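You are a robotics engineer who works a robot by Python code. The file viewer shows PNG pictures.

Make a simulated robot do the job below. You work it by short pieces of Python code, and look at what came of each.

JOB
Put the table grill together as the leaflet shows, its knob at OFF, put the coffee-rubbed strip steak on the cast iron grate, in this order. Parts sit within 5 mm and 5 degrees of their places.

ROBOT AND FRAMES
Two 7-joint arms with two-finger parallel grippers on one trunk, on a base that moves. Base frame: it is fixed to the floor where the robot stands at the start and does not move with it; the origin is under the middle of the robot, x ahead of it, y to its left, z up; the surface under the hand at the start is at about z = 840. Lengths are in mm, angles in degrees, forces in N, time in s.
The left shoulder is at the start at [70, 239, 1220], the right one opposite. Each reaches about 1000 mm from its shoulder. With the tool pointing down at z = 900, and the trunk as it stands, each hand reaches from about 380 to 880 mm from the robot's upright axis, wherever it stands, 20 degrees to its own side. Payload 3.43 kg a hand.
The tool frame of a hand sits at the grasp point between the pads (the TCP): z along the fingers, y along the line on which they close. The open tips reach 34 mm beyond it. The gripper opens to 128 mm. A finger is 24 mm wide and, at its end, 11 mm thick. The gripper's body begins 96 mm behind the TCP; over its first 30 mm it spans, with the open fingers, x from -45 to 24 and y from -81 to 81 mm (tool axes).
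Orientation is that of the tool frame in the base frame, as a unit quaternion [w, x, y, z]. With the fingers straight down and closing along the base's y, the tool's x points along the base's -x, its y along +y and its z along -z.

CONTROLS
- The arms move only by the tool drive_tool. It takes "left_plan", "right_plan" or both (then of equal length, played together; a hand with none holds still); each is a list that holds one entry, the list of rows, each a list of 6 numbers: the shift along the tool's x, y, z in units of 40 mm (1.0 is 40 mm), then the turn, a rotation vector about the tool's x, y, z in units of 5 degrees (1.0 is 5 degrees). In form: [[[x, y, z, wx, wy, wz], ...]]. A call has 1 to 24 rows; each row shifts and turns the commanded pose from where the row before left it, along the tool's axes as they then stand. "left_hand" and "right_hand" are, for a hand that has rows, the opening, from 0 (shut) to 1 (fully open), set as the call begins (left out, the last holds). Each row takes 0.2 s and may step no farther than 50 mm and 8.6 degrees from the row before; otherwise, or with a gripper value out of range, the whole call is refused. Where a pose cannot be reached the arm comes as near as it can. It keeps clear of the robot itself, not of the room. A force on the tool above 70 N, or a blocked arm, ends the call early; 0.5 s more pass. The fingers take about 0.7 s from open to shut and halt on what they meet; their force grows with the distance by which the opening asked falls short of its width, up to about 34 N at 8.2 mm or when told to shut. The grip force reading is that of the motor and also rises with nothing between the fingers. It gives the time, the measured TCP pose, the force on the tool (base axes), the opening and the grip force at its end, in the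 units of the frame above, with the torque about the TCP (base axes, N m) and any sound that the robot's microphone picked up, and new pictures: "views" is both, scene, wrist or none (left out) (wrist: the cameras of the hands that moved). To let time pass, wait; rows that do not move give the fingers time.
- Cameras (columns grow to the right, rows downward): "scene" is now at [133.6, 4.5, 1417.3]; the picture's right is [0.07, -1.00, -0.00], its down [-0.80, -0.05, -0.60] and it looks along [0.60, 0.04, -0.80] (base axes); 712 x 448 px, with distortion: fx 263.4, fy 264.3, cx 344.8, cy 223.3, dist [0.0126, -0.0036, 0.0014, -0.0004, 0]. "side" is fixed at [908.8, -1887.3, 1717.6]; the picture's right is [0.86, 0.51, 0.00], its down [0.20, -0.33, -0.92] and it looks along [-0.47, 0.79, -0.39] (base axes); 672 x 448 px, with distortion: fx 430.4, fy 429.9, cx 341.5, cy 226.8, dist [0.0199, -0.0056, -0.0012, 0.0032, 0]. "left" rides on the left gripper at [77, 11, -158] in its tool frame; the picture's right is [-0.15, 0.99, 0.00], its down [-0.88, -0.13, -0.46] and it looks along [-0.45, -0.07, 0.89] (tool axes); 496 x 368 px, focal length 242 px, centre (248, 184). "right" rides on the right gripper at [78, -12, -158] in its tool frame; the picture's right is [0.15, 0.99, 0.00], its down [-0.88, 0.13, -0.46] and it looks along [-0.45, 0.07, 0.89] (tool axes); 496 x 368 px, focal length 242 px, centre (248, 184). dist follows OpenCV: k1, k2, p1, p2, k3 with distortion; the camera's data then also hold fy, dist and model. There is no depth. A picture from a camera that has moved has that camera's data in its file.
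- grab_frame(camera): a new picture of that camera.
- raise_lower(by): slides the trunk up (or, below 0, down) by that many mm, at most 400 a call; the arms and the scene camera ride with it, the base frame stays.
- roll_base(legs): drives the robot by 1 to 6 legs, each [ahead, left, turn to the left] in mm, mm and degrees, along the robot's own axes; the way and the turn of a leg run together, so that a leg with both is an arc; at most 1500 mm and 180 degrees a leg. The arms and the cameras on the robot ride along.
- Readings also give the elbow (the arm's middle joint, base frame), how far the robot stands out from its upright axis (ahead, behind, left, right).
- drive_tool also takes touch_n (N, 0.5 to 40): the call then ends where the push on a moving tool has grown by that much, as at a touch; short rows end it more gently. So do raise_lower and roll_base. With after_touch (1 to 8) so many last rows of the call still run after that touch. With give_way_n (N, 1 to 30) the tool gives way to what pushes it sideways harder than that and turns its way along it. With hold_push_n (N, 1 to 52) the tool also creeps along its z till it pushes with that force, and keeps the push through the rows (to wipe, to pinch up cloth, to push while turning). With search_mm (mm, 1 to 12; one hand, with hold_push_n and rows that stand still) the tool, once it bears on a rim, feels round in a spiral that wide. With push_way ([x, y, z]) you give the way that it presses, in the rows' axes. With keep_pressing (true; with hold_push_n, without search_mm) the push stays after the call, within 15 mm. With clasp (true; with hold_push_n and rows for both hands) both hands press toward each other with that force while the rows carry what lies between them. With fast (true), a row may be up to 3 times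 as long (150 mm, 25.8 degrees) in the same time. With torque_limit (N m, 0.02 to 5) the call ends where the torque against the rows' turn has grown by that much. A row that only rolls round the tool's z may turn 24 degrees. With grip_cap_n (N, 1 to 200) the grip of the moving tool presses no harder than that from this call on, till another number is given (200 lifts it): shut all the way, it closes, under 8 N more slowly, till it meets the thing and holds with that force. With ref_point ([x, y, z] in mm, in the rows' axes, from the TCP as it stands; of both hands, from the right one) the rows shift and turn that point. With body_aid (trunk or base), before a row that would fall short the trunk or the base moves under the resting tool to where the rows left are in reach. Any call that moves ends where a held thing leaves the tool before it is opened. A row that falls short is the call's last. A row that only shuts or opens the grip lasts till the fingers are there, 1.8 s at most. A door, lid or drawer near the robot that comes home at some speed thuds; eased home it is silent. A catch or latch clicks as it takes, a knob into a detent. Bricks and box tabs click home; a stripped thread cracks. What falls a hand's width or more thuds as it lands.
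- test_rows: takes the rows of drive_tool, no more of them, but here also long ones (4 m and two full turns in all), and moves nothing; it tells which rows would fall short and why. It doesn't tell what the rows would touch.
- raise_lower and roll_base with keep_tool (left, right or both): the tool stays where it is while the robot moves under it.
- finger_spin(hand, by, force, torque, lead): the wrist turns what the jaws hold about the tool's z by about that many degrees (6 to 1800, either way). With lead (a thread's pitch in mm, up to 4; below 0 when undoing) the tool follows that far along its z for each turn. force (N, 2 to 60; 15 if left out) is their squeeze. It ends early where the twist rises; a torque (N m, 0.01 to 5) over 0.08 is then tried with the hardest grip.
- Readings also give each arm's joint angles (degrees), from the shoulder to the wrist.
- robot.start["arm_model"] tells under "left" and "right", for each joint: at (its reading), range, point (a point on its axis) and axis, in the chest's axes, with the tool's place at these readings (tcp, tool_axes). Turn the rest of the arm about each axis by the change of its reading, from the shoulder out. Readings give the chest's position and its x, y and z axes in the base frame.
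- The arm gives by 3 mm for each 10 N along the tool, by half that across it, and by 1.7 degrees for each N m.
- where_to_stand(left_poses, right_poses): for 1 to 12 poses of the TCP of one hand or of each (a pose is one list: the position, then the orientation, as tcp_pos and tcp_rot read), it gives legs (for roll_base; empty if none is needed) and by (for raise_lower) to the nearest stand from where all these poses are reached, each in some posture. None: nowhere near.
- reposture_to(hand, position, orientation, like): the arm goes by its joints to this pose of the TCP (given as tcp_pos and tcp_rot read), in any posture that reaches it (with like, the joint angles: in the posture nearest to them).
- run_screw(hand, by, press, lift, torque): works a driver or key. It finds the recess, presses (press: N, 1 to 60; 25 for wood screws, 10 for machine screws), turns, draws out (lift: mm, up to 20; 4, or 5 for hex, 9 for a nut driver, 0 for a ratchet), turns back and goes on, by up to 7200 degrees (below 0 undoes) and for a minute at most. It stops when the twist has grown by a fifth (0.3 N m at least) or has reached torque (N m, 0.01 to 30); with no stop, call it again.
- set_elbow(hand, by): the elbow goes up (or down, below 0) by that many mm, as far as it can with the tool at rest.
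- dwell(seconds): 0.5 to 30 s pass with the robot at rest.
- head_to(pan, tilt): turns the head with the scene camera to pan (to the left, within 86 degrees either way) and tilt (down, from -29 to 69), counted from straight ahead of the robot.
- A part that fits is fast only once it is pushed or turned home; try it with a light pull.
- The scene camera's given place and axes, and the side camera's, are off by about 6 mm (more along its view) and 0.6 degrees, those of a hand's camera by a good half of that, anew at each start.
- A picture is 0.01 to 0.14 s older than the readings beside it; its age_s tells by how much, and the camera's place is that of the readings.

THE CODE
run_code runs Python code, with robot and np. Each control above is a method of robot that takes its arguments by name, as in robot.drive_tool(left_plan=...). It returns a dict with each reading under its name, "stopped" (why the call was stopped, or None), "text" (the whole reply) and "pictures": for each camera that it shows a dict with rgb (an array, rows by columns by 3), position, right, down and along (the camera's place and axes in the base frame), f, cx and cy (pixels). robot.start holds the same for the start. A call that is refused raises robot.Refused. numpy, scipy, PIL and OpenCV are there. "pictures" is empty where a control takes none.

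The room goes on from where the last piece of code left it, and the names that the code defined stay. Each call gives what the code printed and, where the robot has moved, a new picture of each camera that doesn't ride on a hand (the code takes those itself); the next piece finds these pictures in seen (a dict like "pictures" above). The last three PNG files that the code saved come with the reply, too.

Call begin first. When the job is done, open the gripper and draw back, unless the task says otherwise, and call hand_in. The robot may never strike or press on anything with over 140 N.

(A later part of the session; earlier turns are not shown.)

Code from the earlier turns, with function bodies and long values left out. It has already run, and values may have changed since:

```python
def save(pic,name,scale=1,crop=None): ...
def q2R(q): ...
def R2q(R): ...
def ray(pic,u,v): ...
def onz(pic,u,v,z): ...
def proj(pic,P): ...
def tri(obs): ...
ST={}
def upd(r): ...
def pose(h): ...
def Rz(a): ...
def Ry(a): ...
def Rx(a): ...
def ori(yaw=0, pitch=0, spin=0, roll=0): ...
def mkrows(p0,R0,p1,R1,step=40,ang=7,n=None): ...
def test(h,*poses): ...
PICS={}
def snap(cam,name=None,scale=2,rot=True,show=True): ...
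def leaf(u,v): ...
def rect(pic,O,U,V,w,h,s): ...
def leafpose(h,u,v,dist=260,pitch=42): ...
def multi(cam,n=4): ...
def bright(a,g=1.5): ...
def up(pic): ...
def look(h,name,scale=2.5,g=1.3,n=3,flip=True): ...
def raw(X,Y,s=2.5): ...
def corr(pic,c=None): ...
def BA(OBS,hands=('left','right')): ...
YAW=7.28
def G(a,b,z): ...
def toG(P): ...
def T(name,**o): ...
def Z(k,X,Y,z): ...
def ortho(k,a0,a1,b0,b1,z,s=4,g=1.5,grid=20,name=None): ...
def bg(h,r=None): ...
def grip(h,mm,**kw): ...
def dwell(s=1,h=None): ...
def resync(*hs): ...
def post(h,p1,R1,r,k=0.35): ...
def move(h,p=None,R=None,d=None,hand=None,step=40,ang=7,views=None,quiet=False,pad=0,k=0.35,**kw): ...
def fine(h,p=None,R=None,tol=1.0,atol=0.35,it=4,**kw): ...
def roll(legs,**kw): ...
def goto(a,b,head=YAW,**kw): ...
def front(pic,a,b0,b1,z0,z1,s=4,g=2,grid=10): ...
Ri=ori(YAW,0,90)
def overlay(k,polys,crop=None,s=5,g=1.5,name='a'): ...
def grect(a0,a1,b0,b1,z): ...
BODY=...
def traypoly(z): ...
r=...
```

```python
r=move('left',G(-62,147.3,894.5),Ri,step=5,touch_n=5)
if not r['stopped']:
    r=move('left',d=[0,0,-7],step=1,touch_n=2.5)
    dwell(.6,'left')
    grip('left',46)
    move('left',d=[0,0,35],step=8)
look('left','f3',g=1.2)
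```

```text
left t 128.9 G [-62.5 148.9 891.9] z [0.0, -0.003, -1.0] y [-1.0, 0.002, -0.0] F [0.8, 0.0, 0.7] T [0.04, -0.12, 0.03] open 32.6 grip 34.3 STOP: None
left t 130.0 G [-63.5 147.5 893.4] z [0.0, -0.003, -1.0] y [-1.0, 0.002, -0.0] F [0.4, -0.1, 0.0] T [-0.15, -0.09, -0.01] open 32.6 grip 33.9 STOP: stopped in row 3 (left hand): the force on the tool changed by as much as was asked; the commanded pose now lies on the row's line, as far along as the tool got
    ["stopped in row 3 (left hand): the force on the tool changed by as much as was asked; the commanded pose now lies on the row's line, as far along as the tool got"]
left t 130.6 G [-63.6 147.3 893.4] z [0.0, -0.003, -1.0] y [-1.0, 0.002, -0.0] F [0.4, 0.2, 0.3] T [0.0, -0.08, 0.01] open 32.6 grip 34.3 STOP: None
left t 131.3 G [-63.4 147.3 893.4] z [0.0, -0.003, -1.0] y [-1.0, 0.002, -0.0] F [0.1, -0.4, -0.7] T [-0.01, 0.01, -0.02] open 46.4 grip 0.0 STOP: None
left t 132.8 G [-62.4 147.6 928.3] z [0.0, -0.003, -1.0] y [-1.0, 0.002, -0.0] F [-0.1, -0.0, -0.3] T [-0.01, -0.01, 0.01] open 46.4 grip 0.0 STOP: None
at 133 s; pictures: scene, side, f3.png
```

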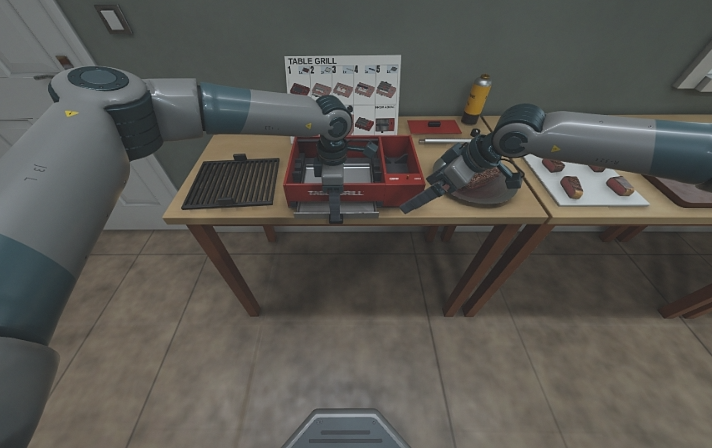

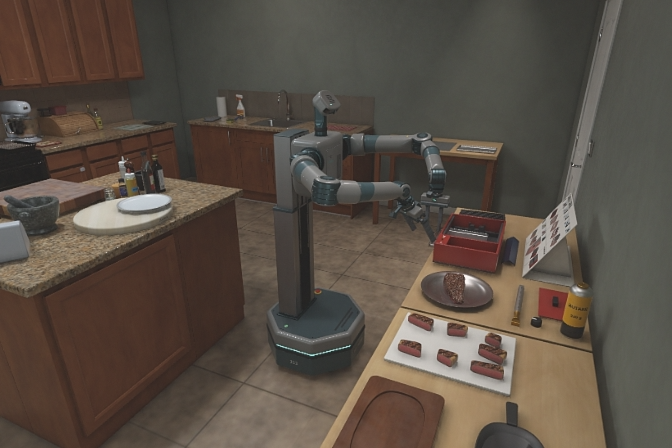

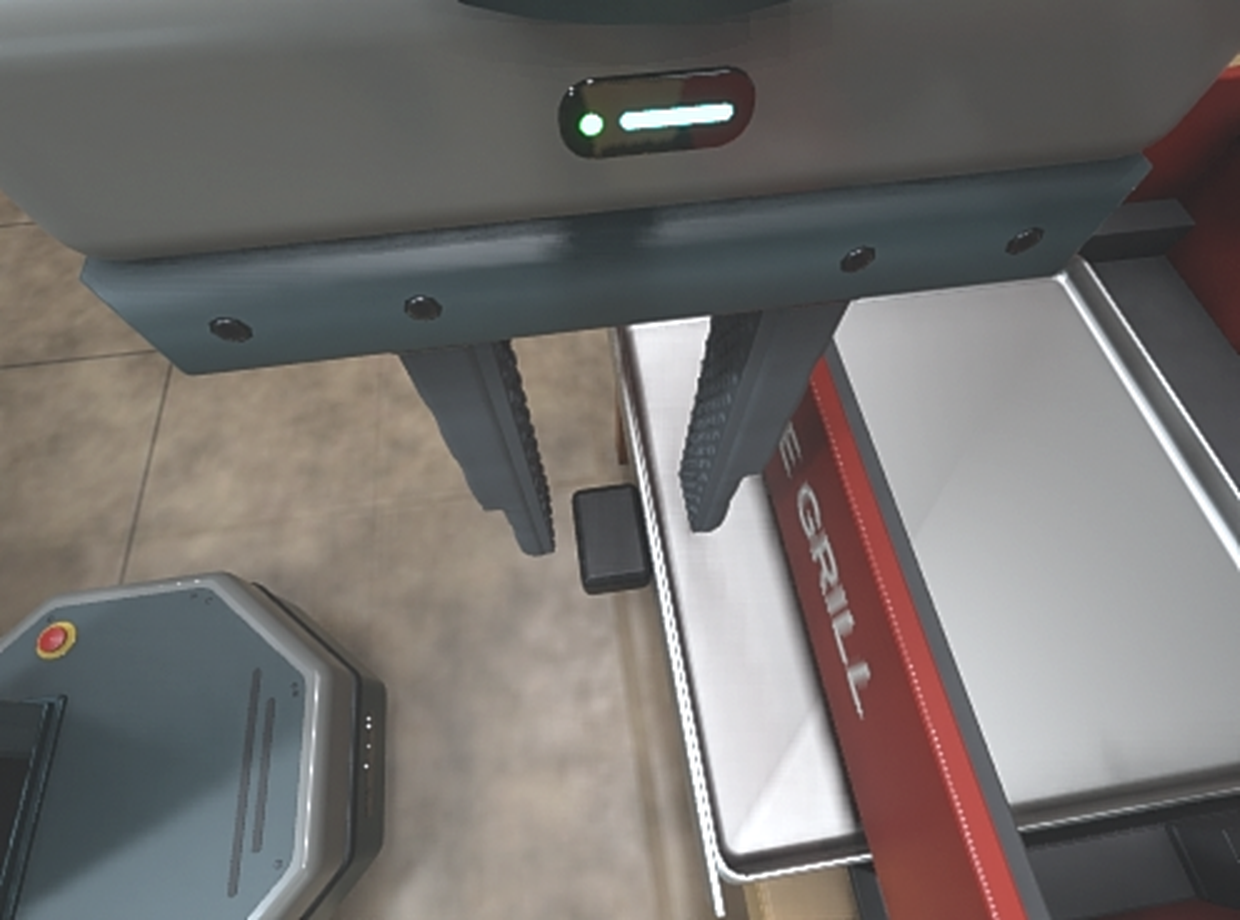

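```python
move('left',G(-105,147.3,930),Ri,hand=0,step=20)
fine('left',G(-102,147.3,891),Ri,step=15)
r=move('left',G(-50,147.3,891),Ri,step=4,touch_n=5)
if not r['stopped']: r=move('left',G(-30,147.3,891),Ri,step=1.5,touch_n=4)
dwell(.5,'left')
look('left','f3',g=1.2)
look('right','f2',g=1.5)
```

```text
left t 134.0 G [-104.8  146.7  930. ] z [-0.001, -0.004, -1.0] y [-1.0, 0.003, 0.001] F [-0.0, 0.2, -0.1] T [0.01, 0.0, 0.04] open 0.0 grip 27.1 STOP: None
left t 135.3 G [-102.2  147.5  891.9] z [-0.002, 0.004, -1.0] y [-1.0, 0.002, 0.002] F [0.1, 0.1, 0.1] T [-0.02, -0.01, 0.04] open 0.0 grip 26.4 STOP: None
left t 138.5 G [-48.9 148.  890.5] z [-0.003, 0.003, -1.0] y [-1.0, 0.005, 0.003] F [-0.5, -1.2, 0.0] T [0.01, -0.02, -0.01] open 0.0 grip 26.6 STOP: None
left t 140.8 G [-40.6 149.1 889.8] z [-0.002, 0.004, -1.0] y [-1.0, 0.002, 0.002] F [-1.6, -1.2, 0.0] T [-0.01, -0.06, -0.04] open 0.0 grip 26.7 STOP: stopped in row 9 (left hand): the force on the tool changed by as much as was asked; the commanded pose now lies on the row's line, as far along as the tool got
    ["stopped in row 9 (left hand): the force on the tool changed by as much as was asked; the commanded pose now lies on the row's line, as far along as the tool got"]
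left t 141.3 G [-40.7 149.5 889.8] z [-0.002, 0.004, -1.0] y [-1.0, 0.005, 0.002] F [-1.9, -1.1, -0.3] T [0.02, -0.05, 0.0] open 0.0 grip 26.5 STOP: None
at 141 s; pictures: scene, side, f3.png, f2.png
```

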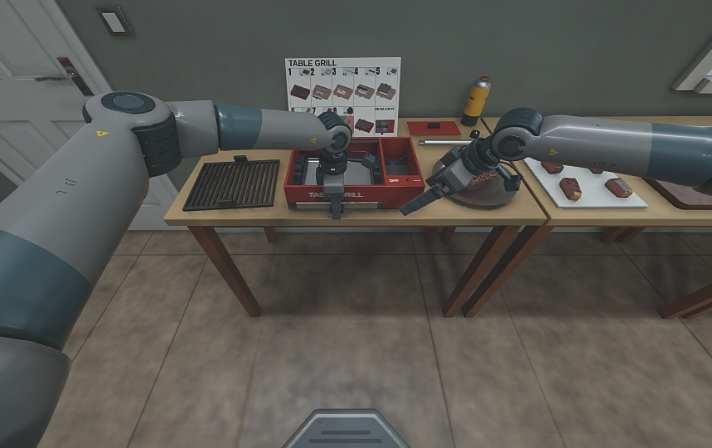

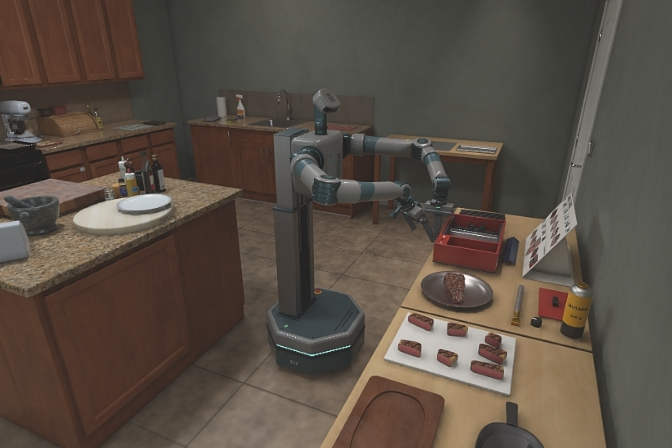

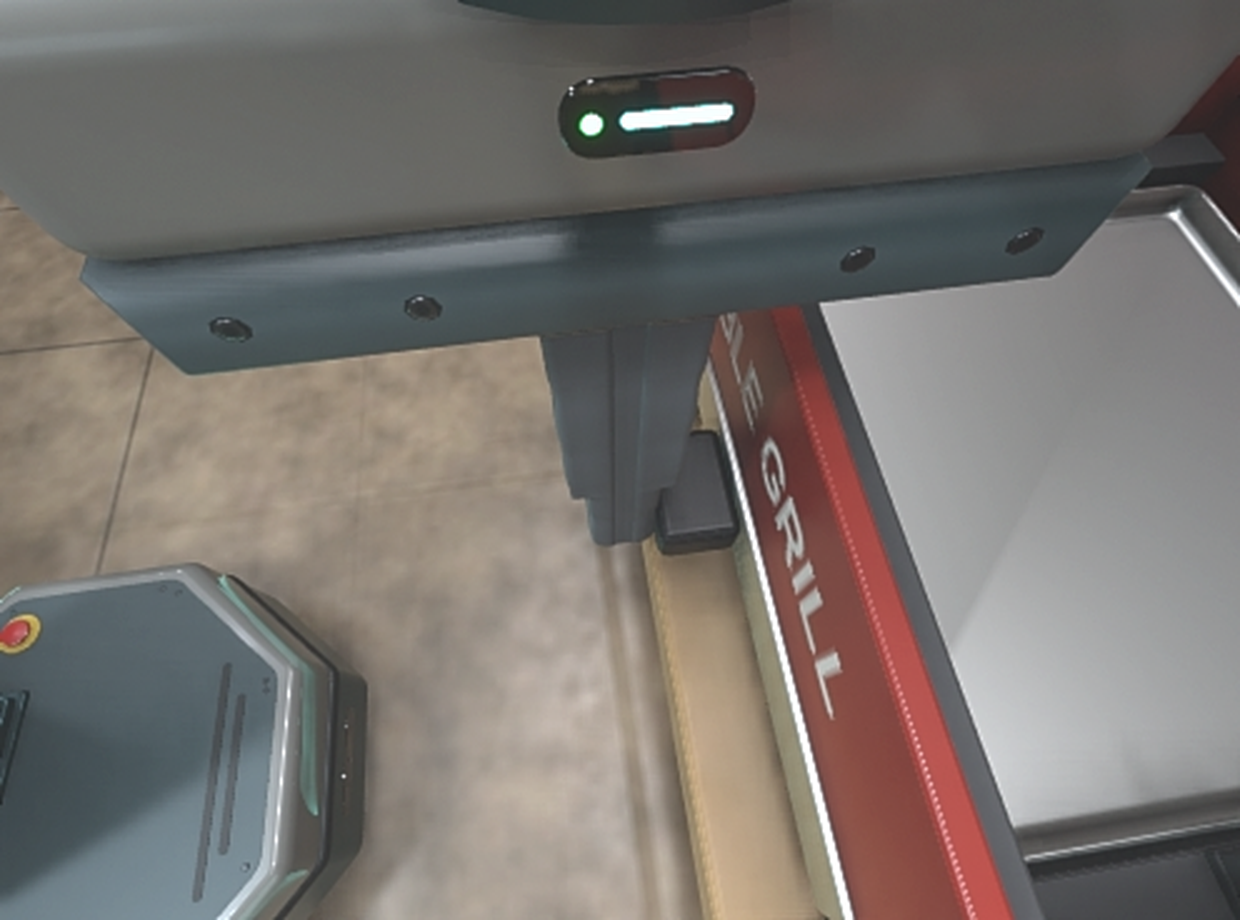

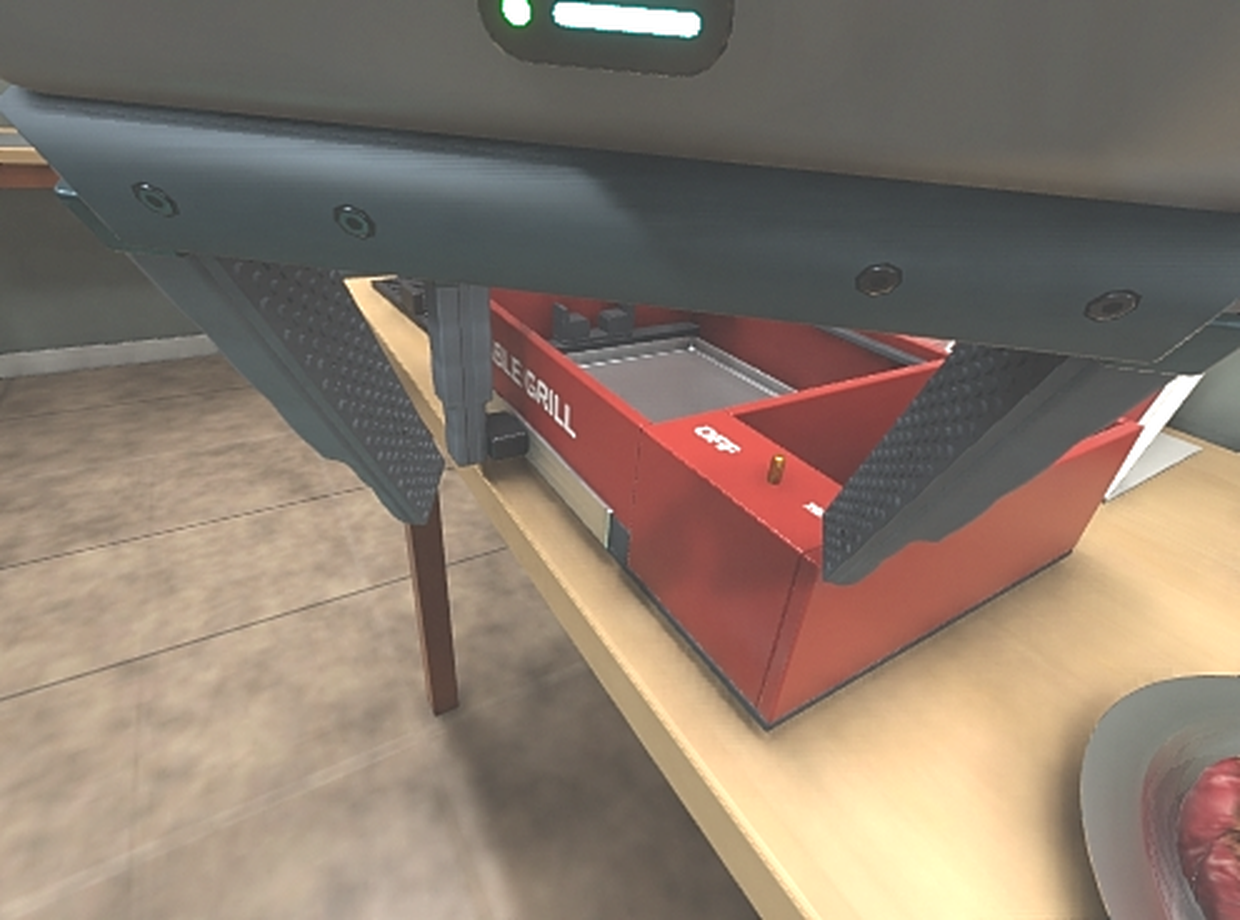

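```python
move('left',d=[-25,0,0],step=10)
move('left',G(-80,100,1040),Ri)
move('left',G(-100,-200,1080),Ri,hand=1)
move('right',G(-100,300,1010),ori(YAW+10,35))
move('right',G(-90,150,960),ori(YAW,35))
look('right','f1',g=1.8)
pic=corr(PICS['f1']);pic['cx']-=.5;pic['cy']-=.5
save(front(pic,0,-20,330,820,950,4.5),'a.png')
```

```text
left t 142.4 G [-66.1 148.4 891.2] z [-0.0, 0.006, -1.0] y [-1.0, 0.002, 0.0] F [0.7, -1.0, 0.0] T [-0.01, 0.02, 0.0] open 0.0 grip 26.5 STOP: None
left t 144.0 G [ -81.4  100.7 1041.4] z [0.003, -0.005, -1.0] y [-1.0, -0.004, -0.003] F [0.4, 0.1, -0.2] T [-0.03, -0.01, -0.01] open 0.0 grip 26.4 STOP: None
left t 146.9 G [ -98.6 -200.8 1080.8] z [0.003, -0.005, -1.0] y [-1.0, -0.004, -0.003] F [0.5, -0.4, 0.8] T [-0.0, 0.01, 0.01] open 128.1 grip 0.0 STOP: None
right t 148.6 G [ -99.3  299.6 1009.9] z [0.568, -0.095, -0.818] y [-0.17, -0.985, -0.004] F [-0.0, 0.3, -0.4] T [0.01, -0.02, -0.03] open 128.1 grip 0.1 STOP: None
right t 150.0 G [-89.9 149.4 960.1] z [0.572, 0.004, -0.821] y [0.002, -1.0, -0.004] F [0.5, -0.1, 0.0] T [0.0, -0.02, -0.01] open 128.1 grip 0.0 STOP: None
at 150 s; pictures: scene, side, f1.png, a.png
```

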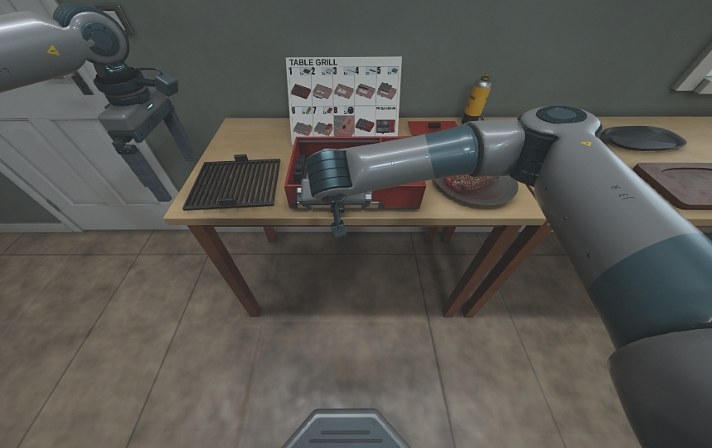

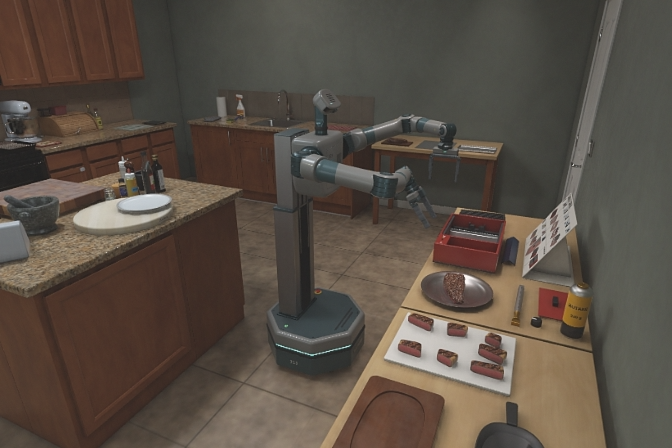

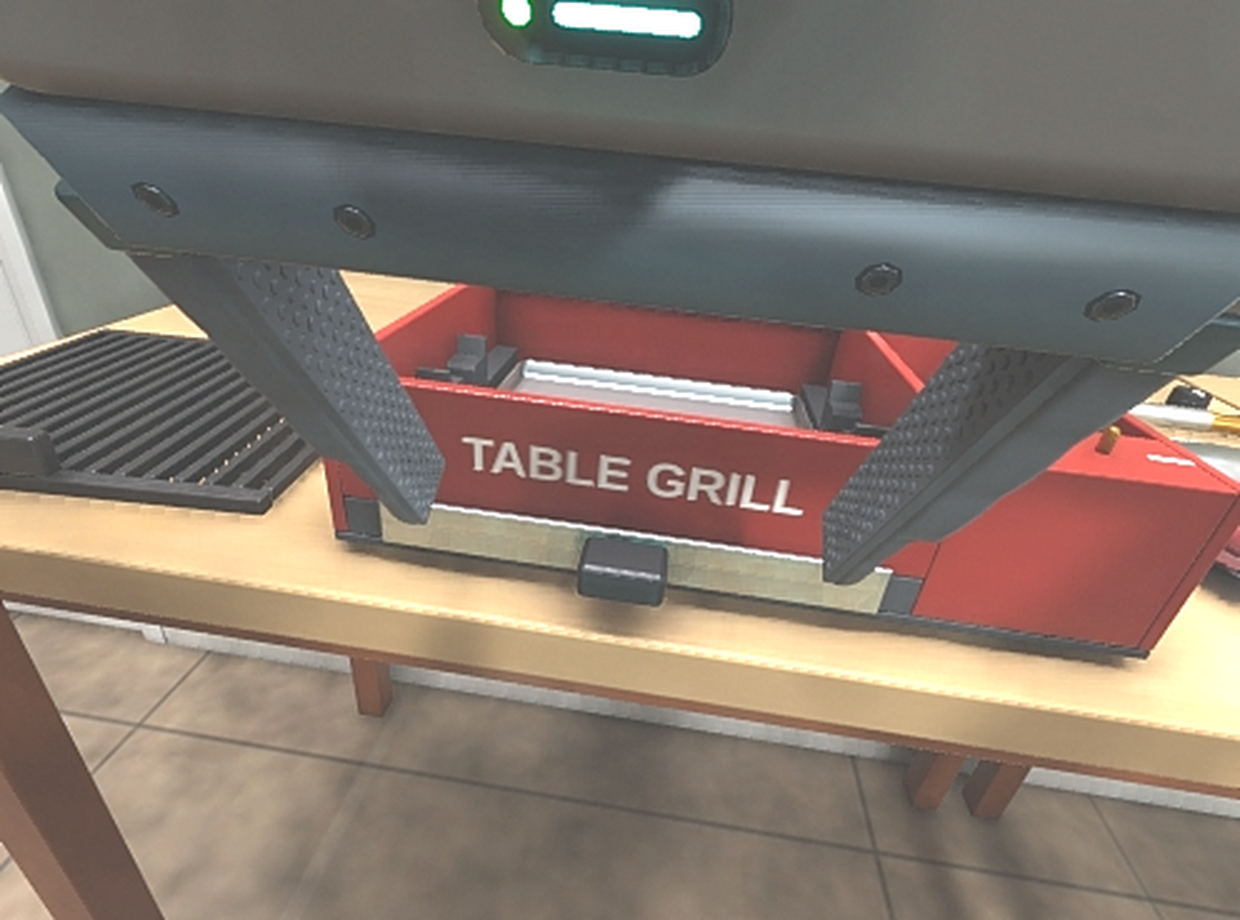

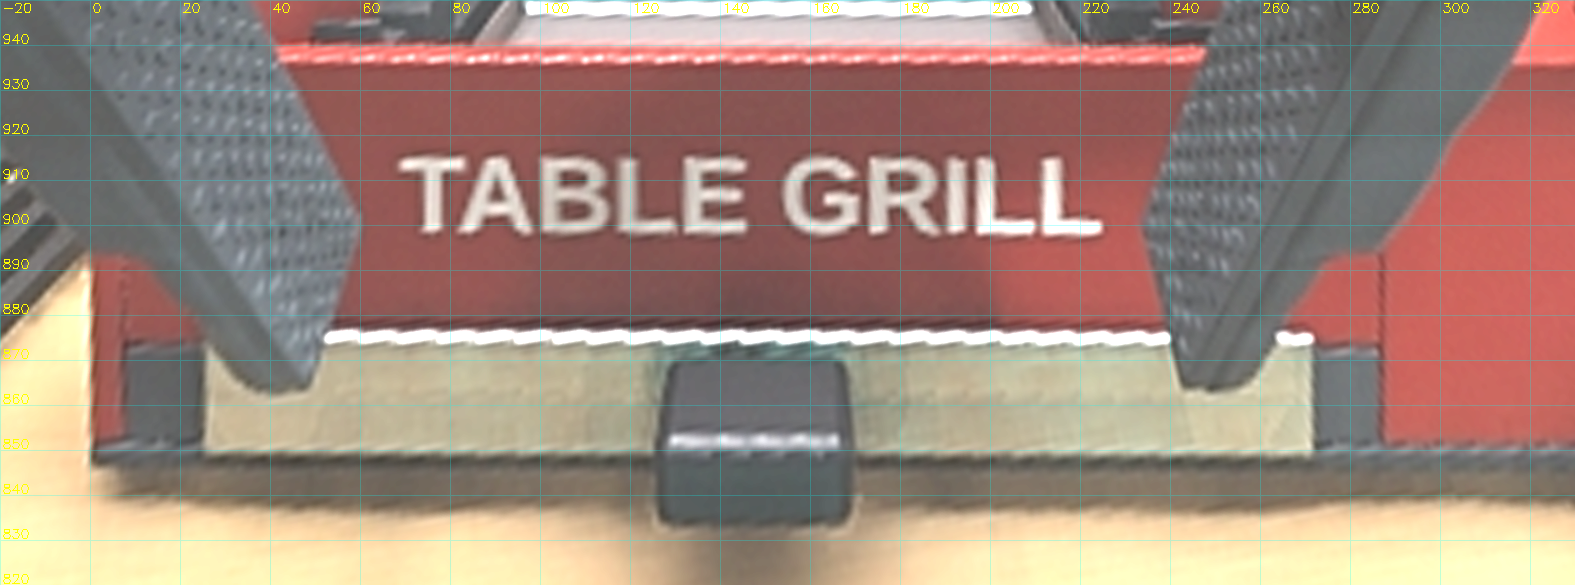

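```python
move('right',G(-220,380,1100),ori(YAW,0,-30))
move('left',G(-240,-170,1100),ori(YAW,0,45))
goto(-345,300)
r=upd(robot.head_to(pan=0,tilt=52))
move('right',G(385,590,1010),ori(YAW,0,-90))
look('right','u1')
ortho('u1',320,560,430,780,856,4,g=1.2,name='a');
```

```text
right t 152.2 G [-217.8  378.6 1097.9] z [0.003, -0.003, -1.0] y [0.504, -0.864, 0.004] F [0.6, -0.0, -0.5] T [0.03, 0.0, 0.0] open 128.1 grip 0.0 STOP: None
left t 154.2 G [-241.1 -169.6 1099.5] z [0.0, 0.0, -1.0] y [-0.704, -0.71, 0.0] F [-0.2, 0.1, -0.7] T [0.01, 0.01, 0.0] open 128.1 grip 0.1 STOP: None
base [37.9, -189.1, 7.0] G [-342.5  305.2    0. ] None [543.0, 299.0, 687.0, 601.0]
right t 161.0 G [ 385.3  588.6 1007.5] z [-0.007, 0.004, -1.0] y [1.0, -0.005, -0.007] F [0.2, -0.4, 0.2] T [-0.02, 0.03, 0.01] open 128.1 grip 0.2 STOP: None
at 161 s; pictures: scene, side, u1.png, a.png
```

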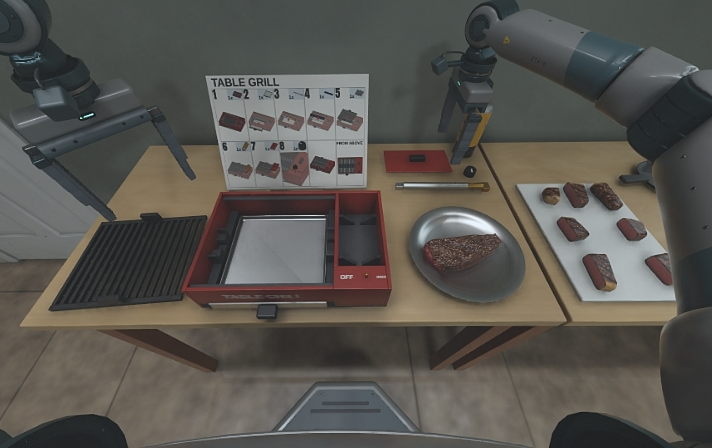

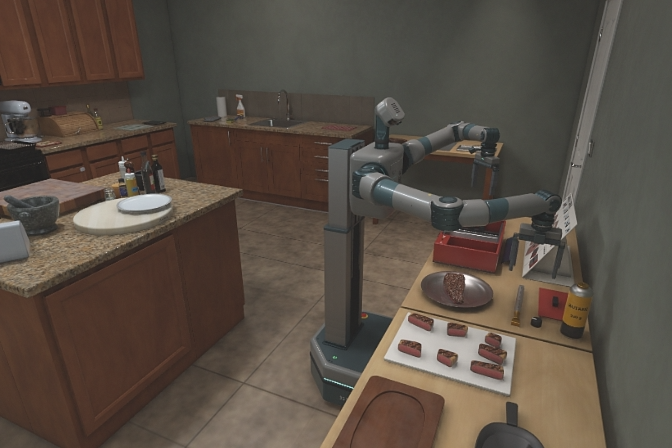

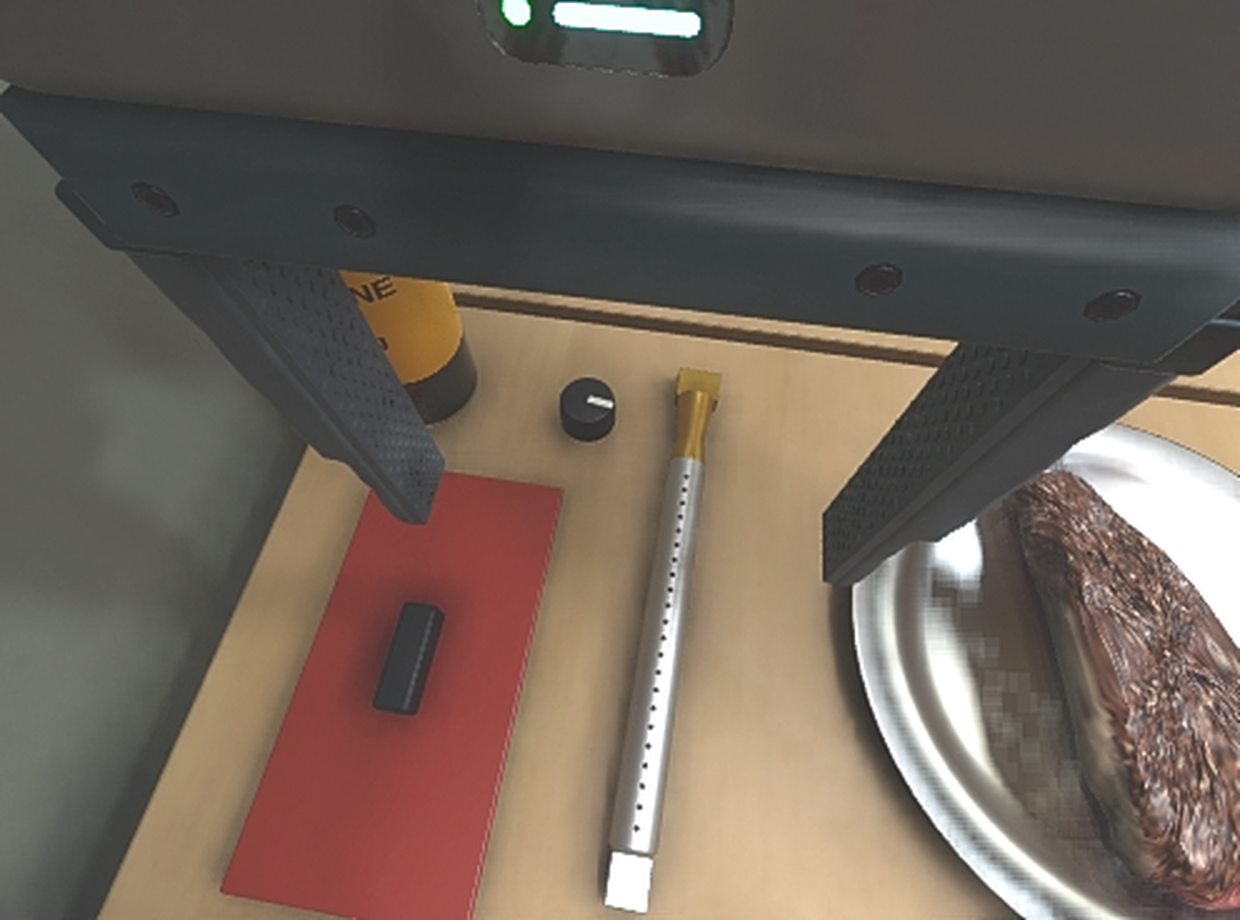

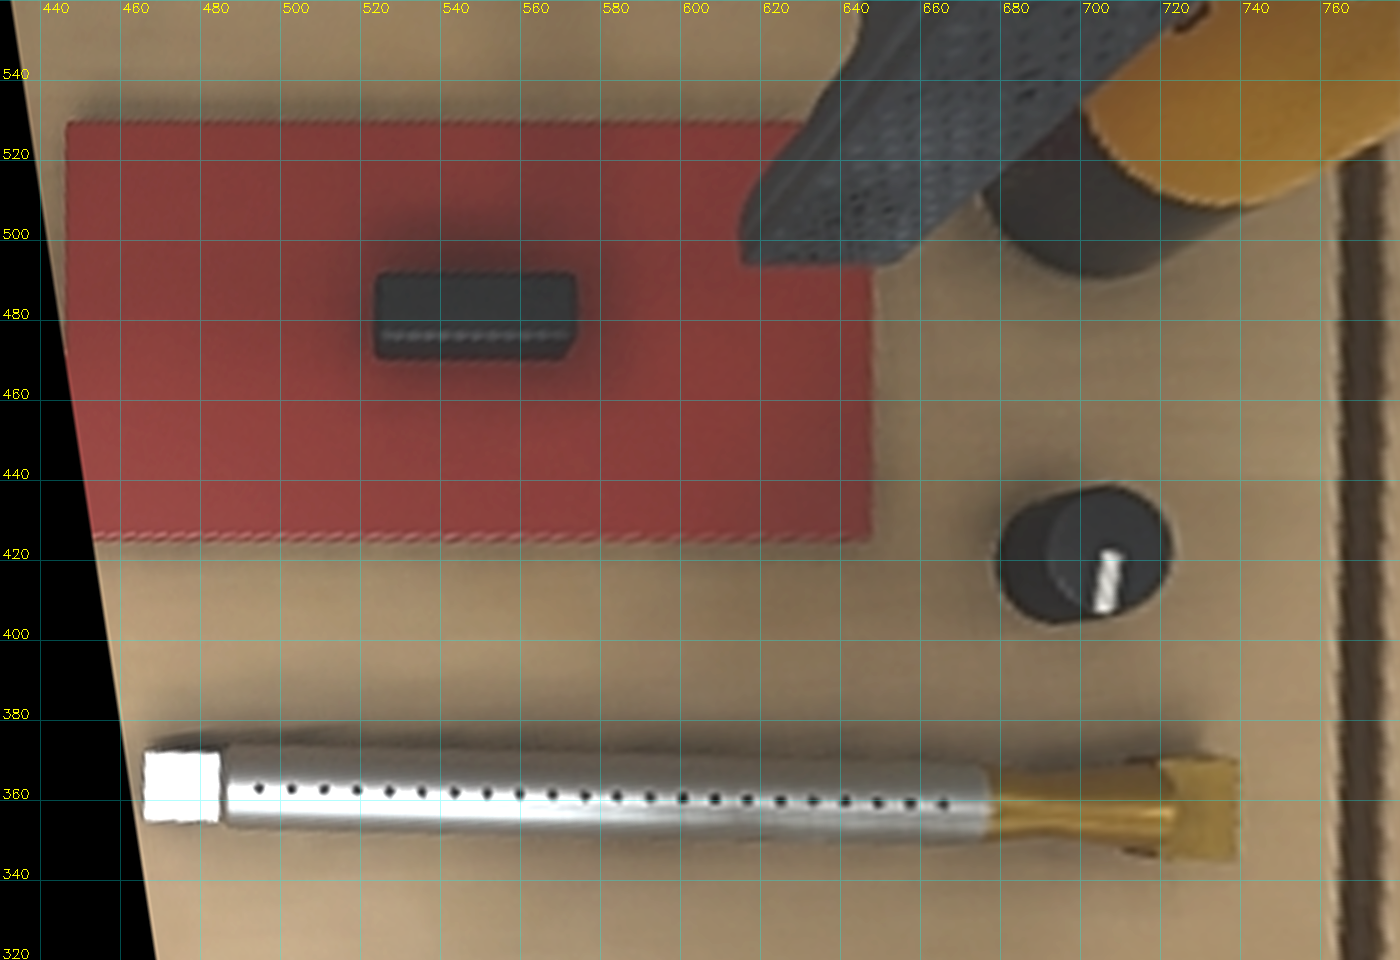

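```python
T('burner L back',u1=(603,908),r4=(474,837),r3=(410,595))
T('burner L front',u1=(648,913),r4=(507,842),r3=(401,622))
T('burner R back',u1=(680,368),r4=(569,405),r3=(849,664))
T('burner R front',u1=(722,372),r4=(603,409),r3=(852,704))
T('first hole',u1=(637,828),r4=(501,779),r3=(448,611))
T('last hole',u1=(686,476),r4=(565,499),r3=(722,658))
T('lid BL',u1=(221,890),r4=(179,830),r3=(457,410))
T('lid FR',u1=(563,490),r4=(467,509),r3=(706,565))
T('knob mark in',u1=(588,400),r4=(488,436),r3=(788,573))
T('knob mark out',u1=(613,405),r4=(509,439),r3=(787,595))
T('lid handle BL',u1=(373,708),r4=(300,689),r3=(537,453))
T('lid handle FR',u1=(439,608),r4=(358,609),r3=(603,477))
```

```text
burner L back G [372.8 465.7 855.7] base [ 767.8 -257.8  855.7] [0.8, 0.6, 0.7]
burner L front G [354.6 466.7 856.6] base [ 749.8 -261.   856.6] [0.5, 0.3, 0.9]
burner R back G [371.  739.4 856.1] base [ 800.7 -529.4  856.1] [0.7, 0.5, 0.6]
burner R front G [345.7 737.2 860.7] base [ 775.3 -530.4  860.7] [0.7, 0.6, 1.1]
first hole G [363.3 495.4 863.8] base [ 762.1 -288.4  863.8] [0.1, 0.4, 0.4]
last hole G [359.7 662.2 864.1] base [ 779.7 -454.3  864.1] [0.0, 0.6, 0.7]
lid BL G [532.5 445.9 849.9] base [ 923.7 -217.8  849.9] [0.1, 0.4, 0.4]
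lid FR G [427.  651.  848.6] base [ 845.  -434.6  848.6] [0.8, 0.3, 0.9]
knob mark in G [421.3 701.7 864.4] base [ 845.9 -485.7  864.4] [0.4, 0.9, 1.0]
knob mark out G [406.4 701.3 863.7] base [ 831.  -487.1  863.7] [0.3, 0.4, 0.6]
lid handle BL G [485.4 523.3 870.3] base [ 886.8 -300.5  870.3] [0.3, 0.9, 0.7]
lid handle FR G [469.7 571.8 870.8] base [ 877.4 -350.7  870.8] [1.1, 2.4, 3.2]
at 161 s; pictures: none, as the robot has not moved
```

```python
Rb=ori(YAW-1.15,0,-90)
move('right',G(361,604,950),Rb,hand=50/128,step=25)
fine('right',G(361,604,910),Rb,step=15)
look('right','u2')
ortho('u2',320,420,430,780,858,4,g=1.2,name='a');
```

```text
right t 162.2 G [359.8 606.2 949.3] z [0.0, 0.0, -1.0] y [1.0, 0.018, 0.0] F [-0.7, 0.0, -0.3] T [0.03, 0.02, -0.02] open 50.1 grip 0.0 STOP: None
right t 164.5 G [361.3 604.1 910.1] z [-0.003, -0.0, -1.0] y [1.0, 0.018, -0.003] F [-0.0, -0.5, 0.1] T [0.01, -0.01, 0.06] open 50.1 grip 0.1 STOP: None
at 164 s; pictures: scene, side, u2.png, a.png
```

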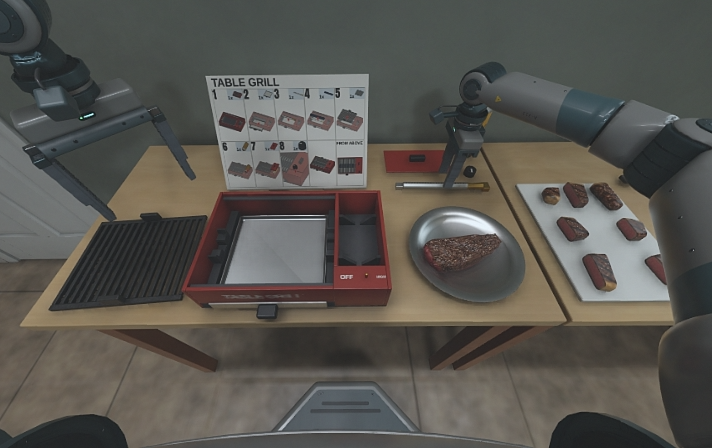

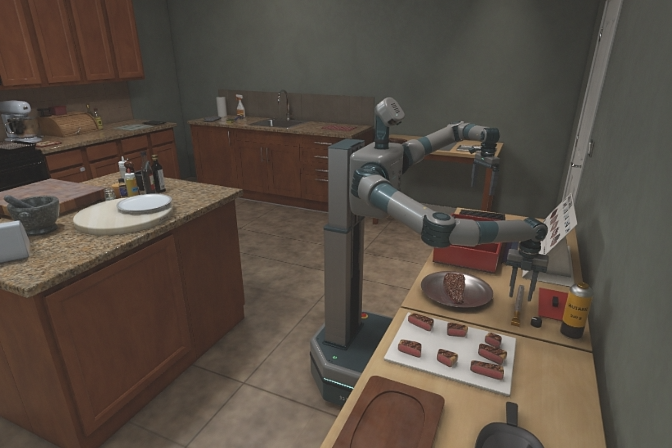

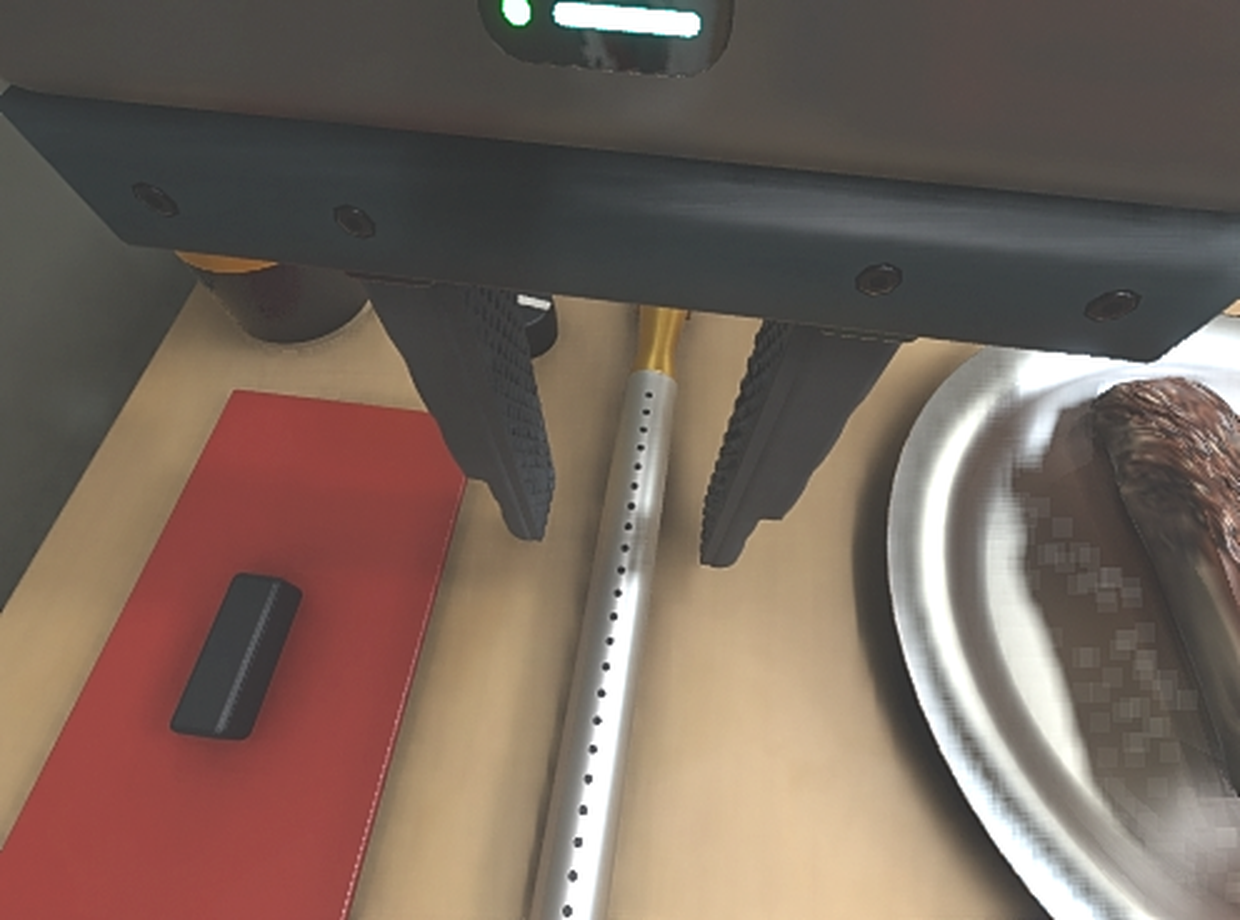

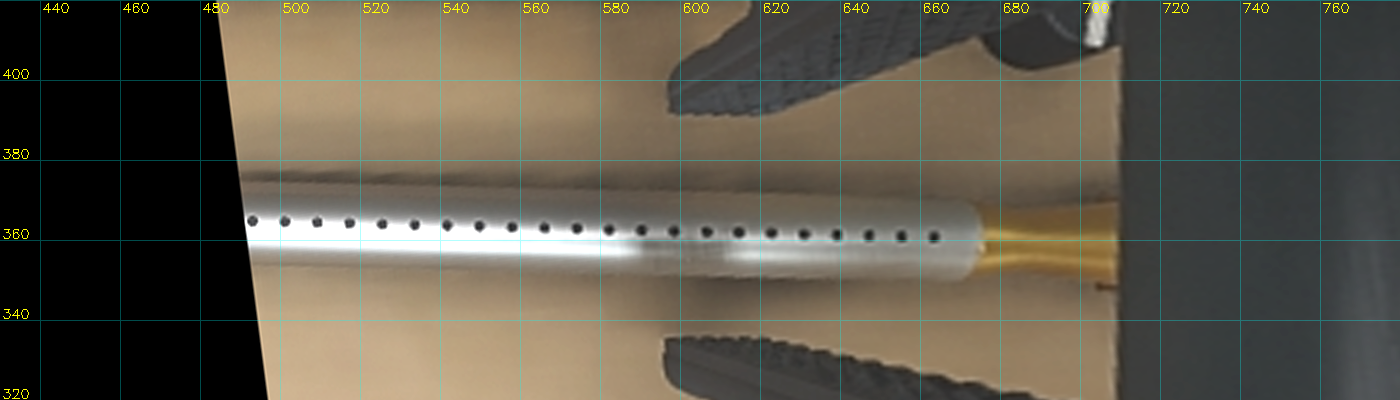

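```python
move('right',G(361.5,603,888),Rb,step=8)
r=move('right',G(361.5,603,870),Rb,step=2,touch_n=3)
zt=pose('right')[0][2]; print('table',zt-34)
fine('right',G(361.5,603,zt+2.5),Rb,it=2)
grip('right',0)
dwell(.5,'right')
gp=pose('right'); print(toG(gp[0]))
look('right','u3')
move('right',d=[0,0,30],step=8)
dwell(.5,'right')
look('right','u4')
```

```text
right t 165.6 G [361.9 602.5 887.2] z [0.003, 0.0, -1.0] y [1.0, 0.02, 0.003] F [-0.1, -0.5, 0.1] T [0.03, 0.0, 0.0] open 50.1 grip 0.1 STOP: None
right t 168.0 G [360.6 602.1 874.4] z [0.003, 0.0, -1.0] y [1.0, 0.018, 0.003] F [-0.3, 0.2, 0.2] T [-0.05, -0.02, 0.06] open 50.1 grip 0.1 STOP: stopped in row 9 (right hand): the force on the tool changed by as much as was asked; the commanded pose now lies on the row's line, as far along as the tool got
    ["stopped in row 9 (right hand): the force on the tool changed by as much as was asked; the commanded pose now lies on the row's line, as far along as the tool got"]
table 840.4
right t 169.0 G [361.7 603.7 876.1] z [0.004, 0.002, -1.0] y [1.0, 0.027, 0.004] F [-0.4, 0.0, -0.3] T [0.02, -0.01, 0.0] open 50.1 grip 0.1 STOP: None
right t 169.8 G [361.2 603.  877.8] z [0.003, 0.0, -1.0] y [1.0, 0.022, 0.003] F [-0.2, 0.3, -0.2] T [0.05, 0.03, 0.1] open 20.9 grip 34.0 STOP: None
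right t 170.3 G [361.2 603.  877.8] z [0.003, 0.0, -1.0] y [1.0, 0.022, 0.003] F [-0.0, 0.9, -0.1] T [-0.0, 0.02, 0.01] open 20.9 grip 34.4 STOP: None
[361.2 603.  877.8]
right t 171.7 G [361.5 603.1 906.6] z [0.001, 0.002, -1.0] y [1.0, 0.025, 0.001] F [0.6, 0.5, -1.8] T [-0.0, -0.05, 0.0] open 20.9 grip 34.0 STOP: None
right t 172.2 G [361.6 603.  906.8] z [0.001, 0.002, -1.0] y [1.0, 0.025, 0.001] F [-0.2, -0.1, -1.6] T [0.02, -0.01, -0.01] open 20.9 grip 33.6 STOP: None
at 172 s; pictures: scene, side, u3.png, u4.png
```

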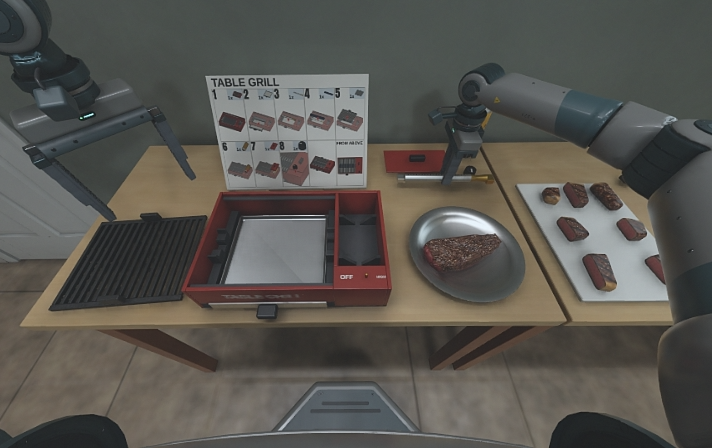

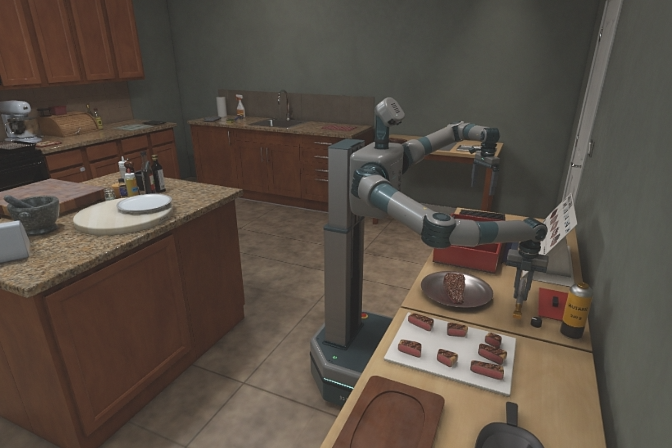

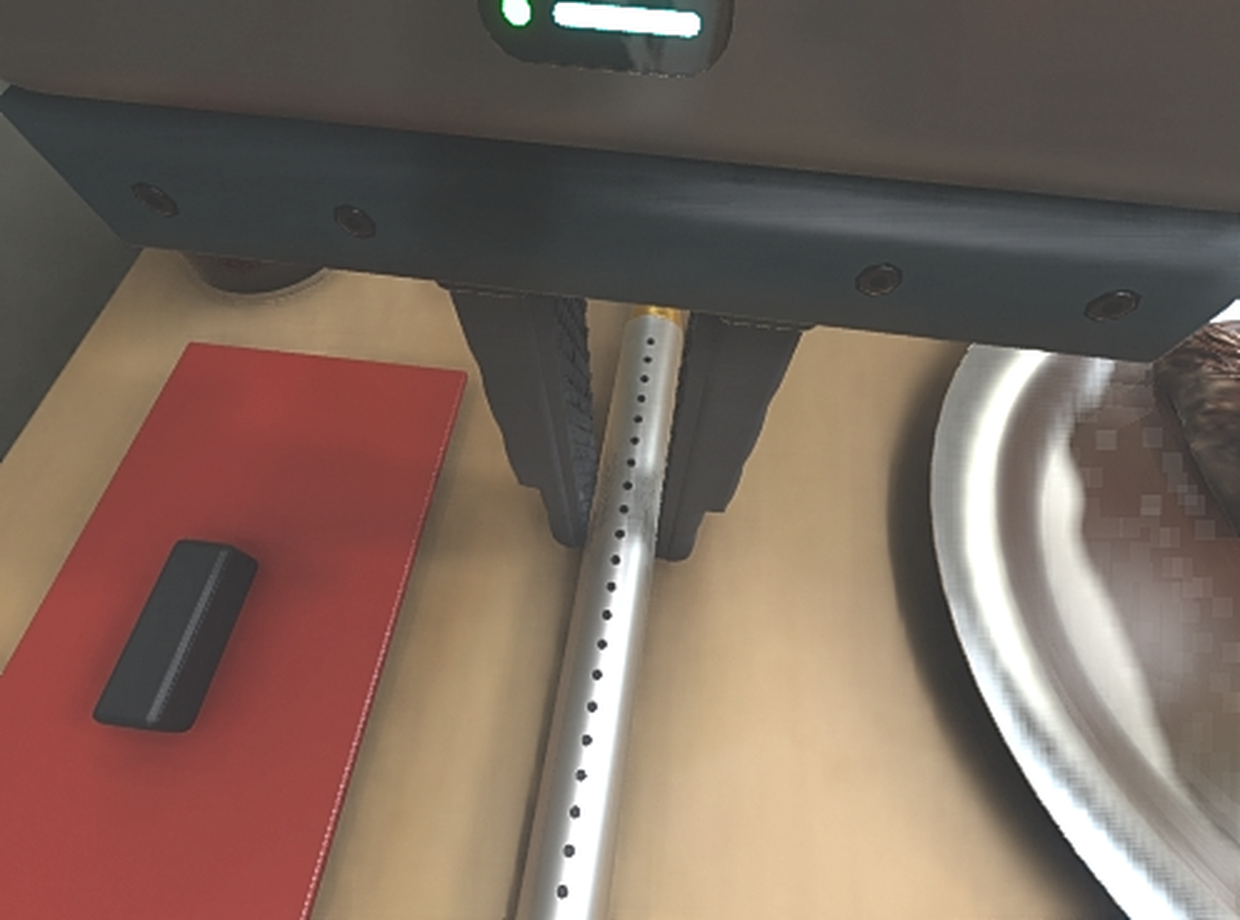

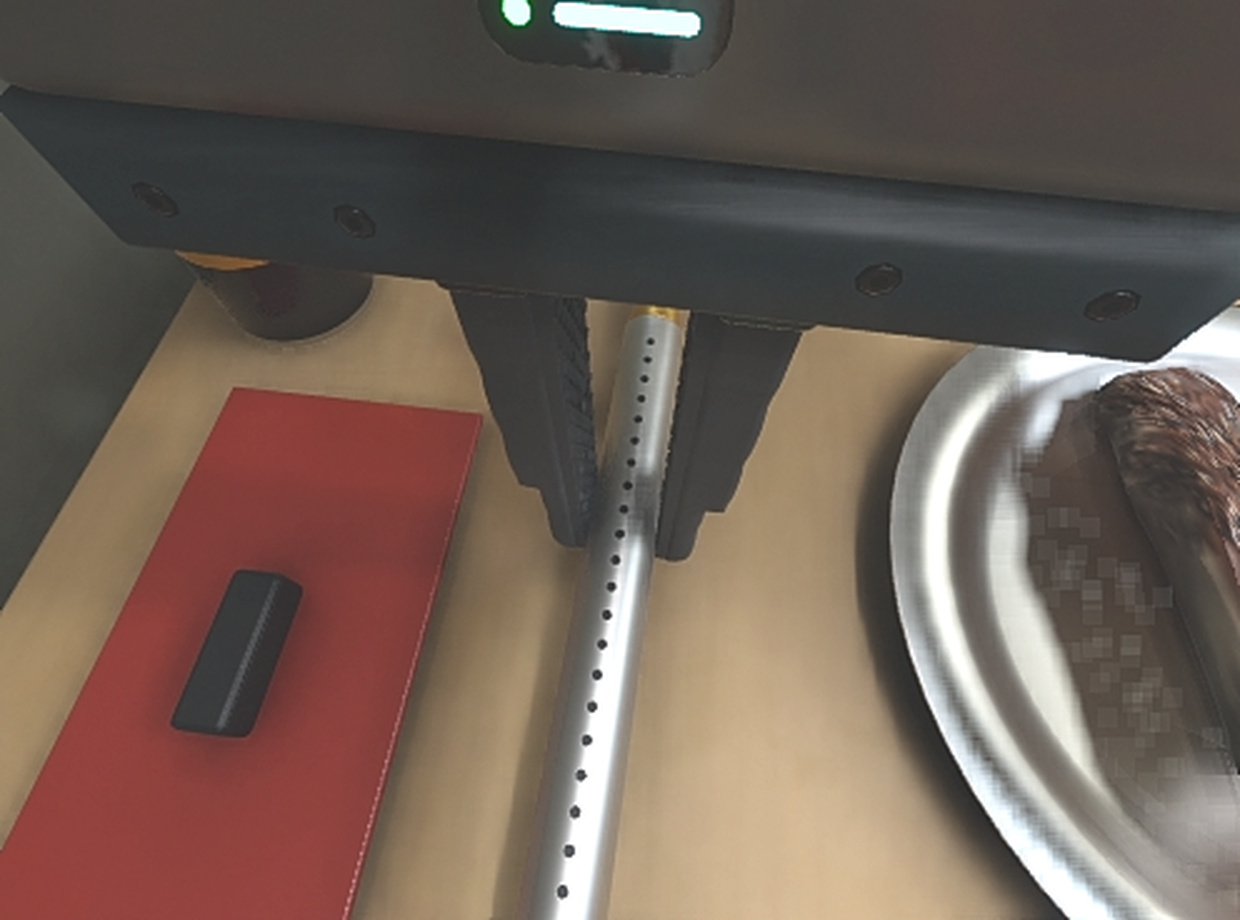

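```python
Rb2=ori(YAW,0,-90)
move('right',d=[-20,0,110],step=25)
test('right',(G(129,400,1020),Rb2),(G(129,149,1020),Rb2),(G(129,149,912),Rb2))
move('right',G(129,400,1020),Rb2,step=35)
fine('right',G(129,149,1015),Rb2,step=35)
look('right','u5')
ortho('u5',-10,270,-10,410,937,3,name='a')
move('left',G(100,-130,1020),ori(YAW-70,20,0)) if False else None
print(ST['left_joint angles'],ST['right_joint angles'],toG(ST['right_elbow']))
```

```text
right t 173.7 G [ 341.6  603.1 1016.5] z [0.002, -0.001, -1.0] y [1.0, 0.025, 0.001] F [-0.5, 0.9, -2.0] T [0.02, -0.01, -0.02] open 20.9 grip 33.8 STOP: None
every row is in reach
right t 176.0 G [ 130.8  403.  1022.3] z [-0.003, -0.003, -1.0] y [1.0, -0.006, -0.003] F [-0.0, -0.4, -1.5] T [-0.01, 0.05, 0.0] open 20.9 grip 34.2 STOP: None
right t 179.4 G [ 129.1  149.7 1015.7] z [-0.002, 0.004, -1.0] y [1.0, 0.004, -0.002] F [-0.2, 0.7, -2.2] T [-0.01, 0.02, 0.0] open 20.9 grip 34.3 STOP: None
[113.7, 64.2, -98.2, 123.8, -74.2, 95.3, -75.7] [91.5, -3.6, -85.6, 96.5, -88.1, 94.2, 10.1] [ 151.1  487.  1232.8]
at 179 s; pictures: scene, side, u5.png, a.png
```

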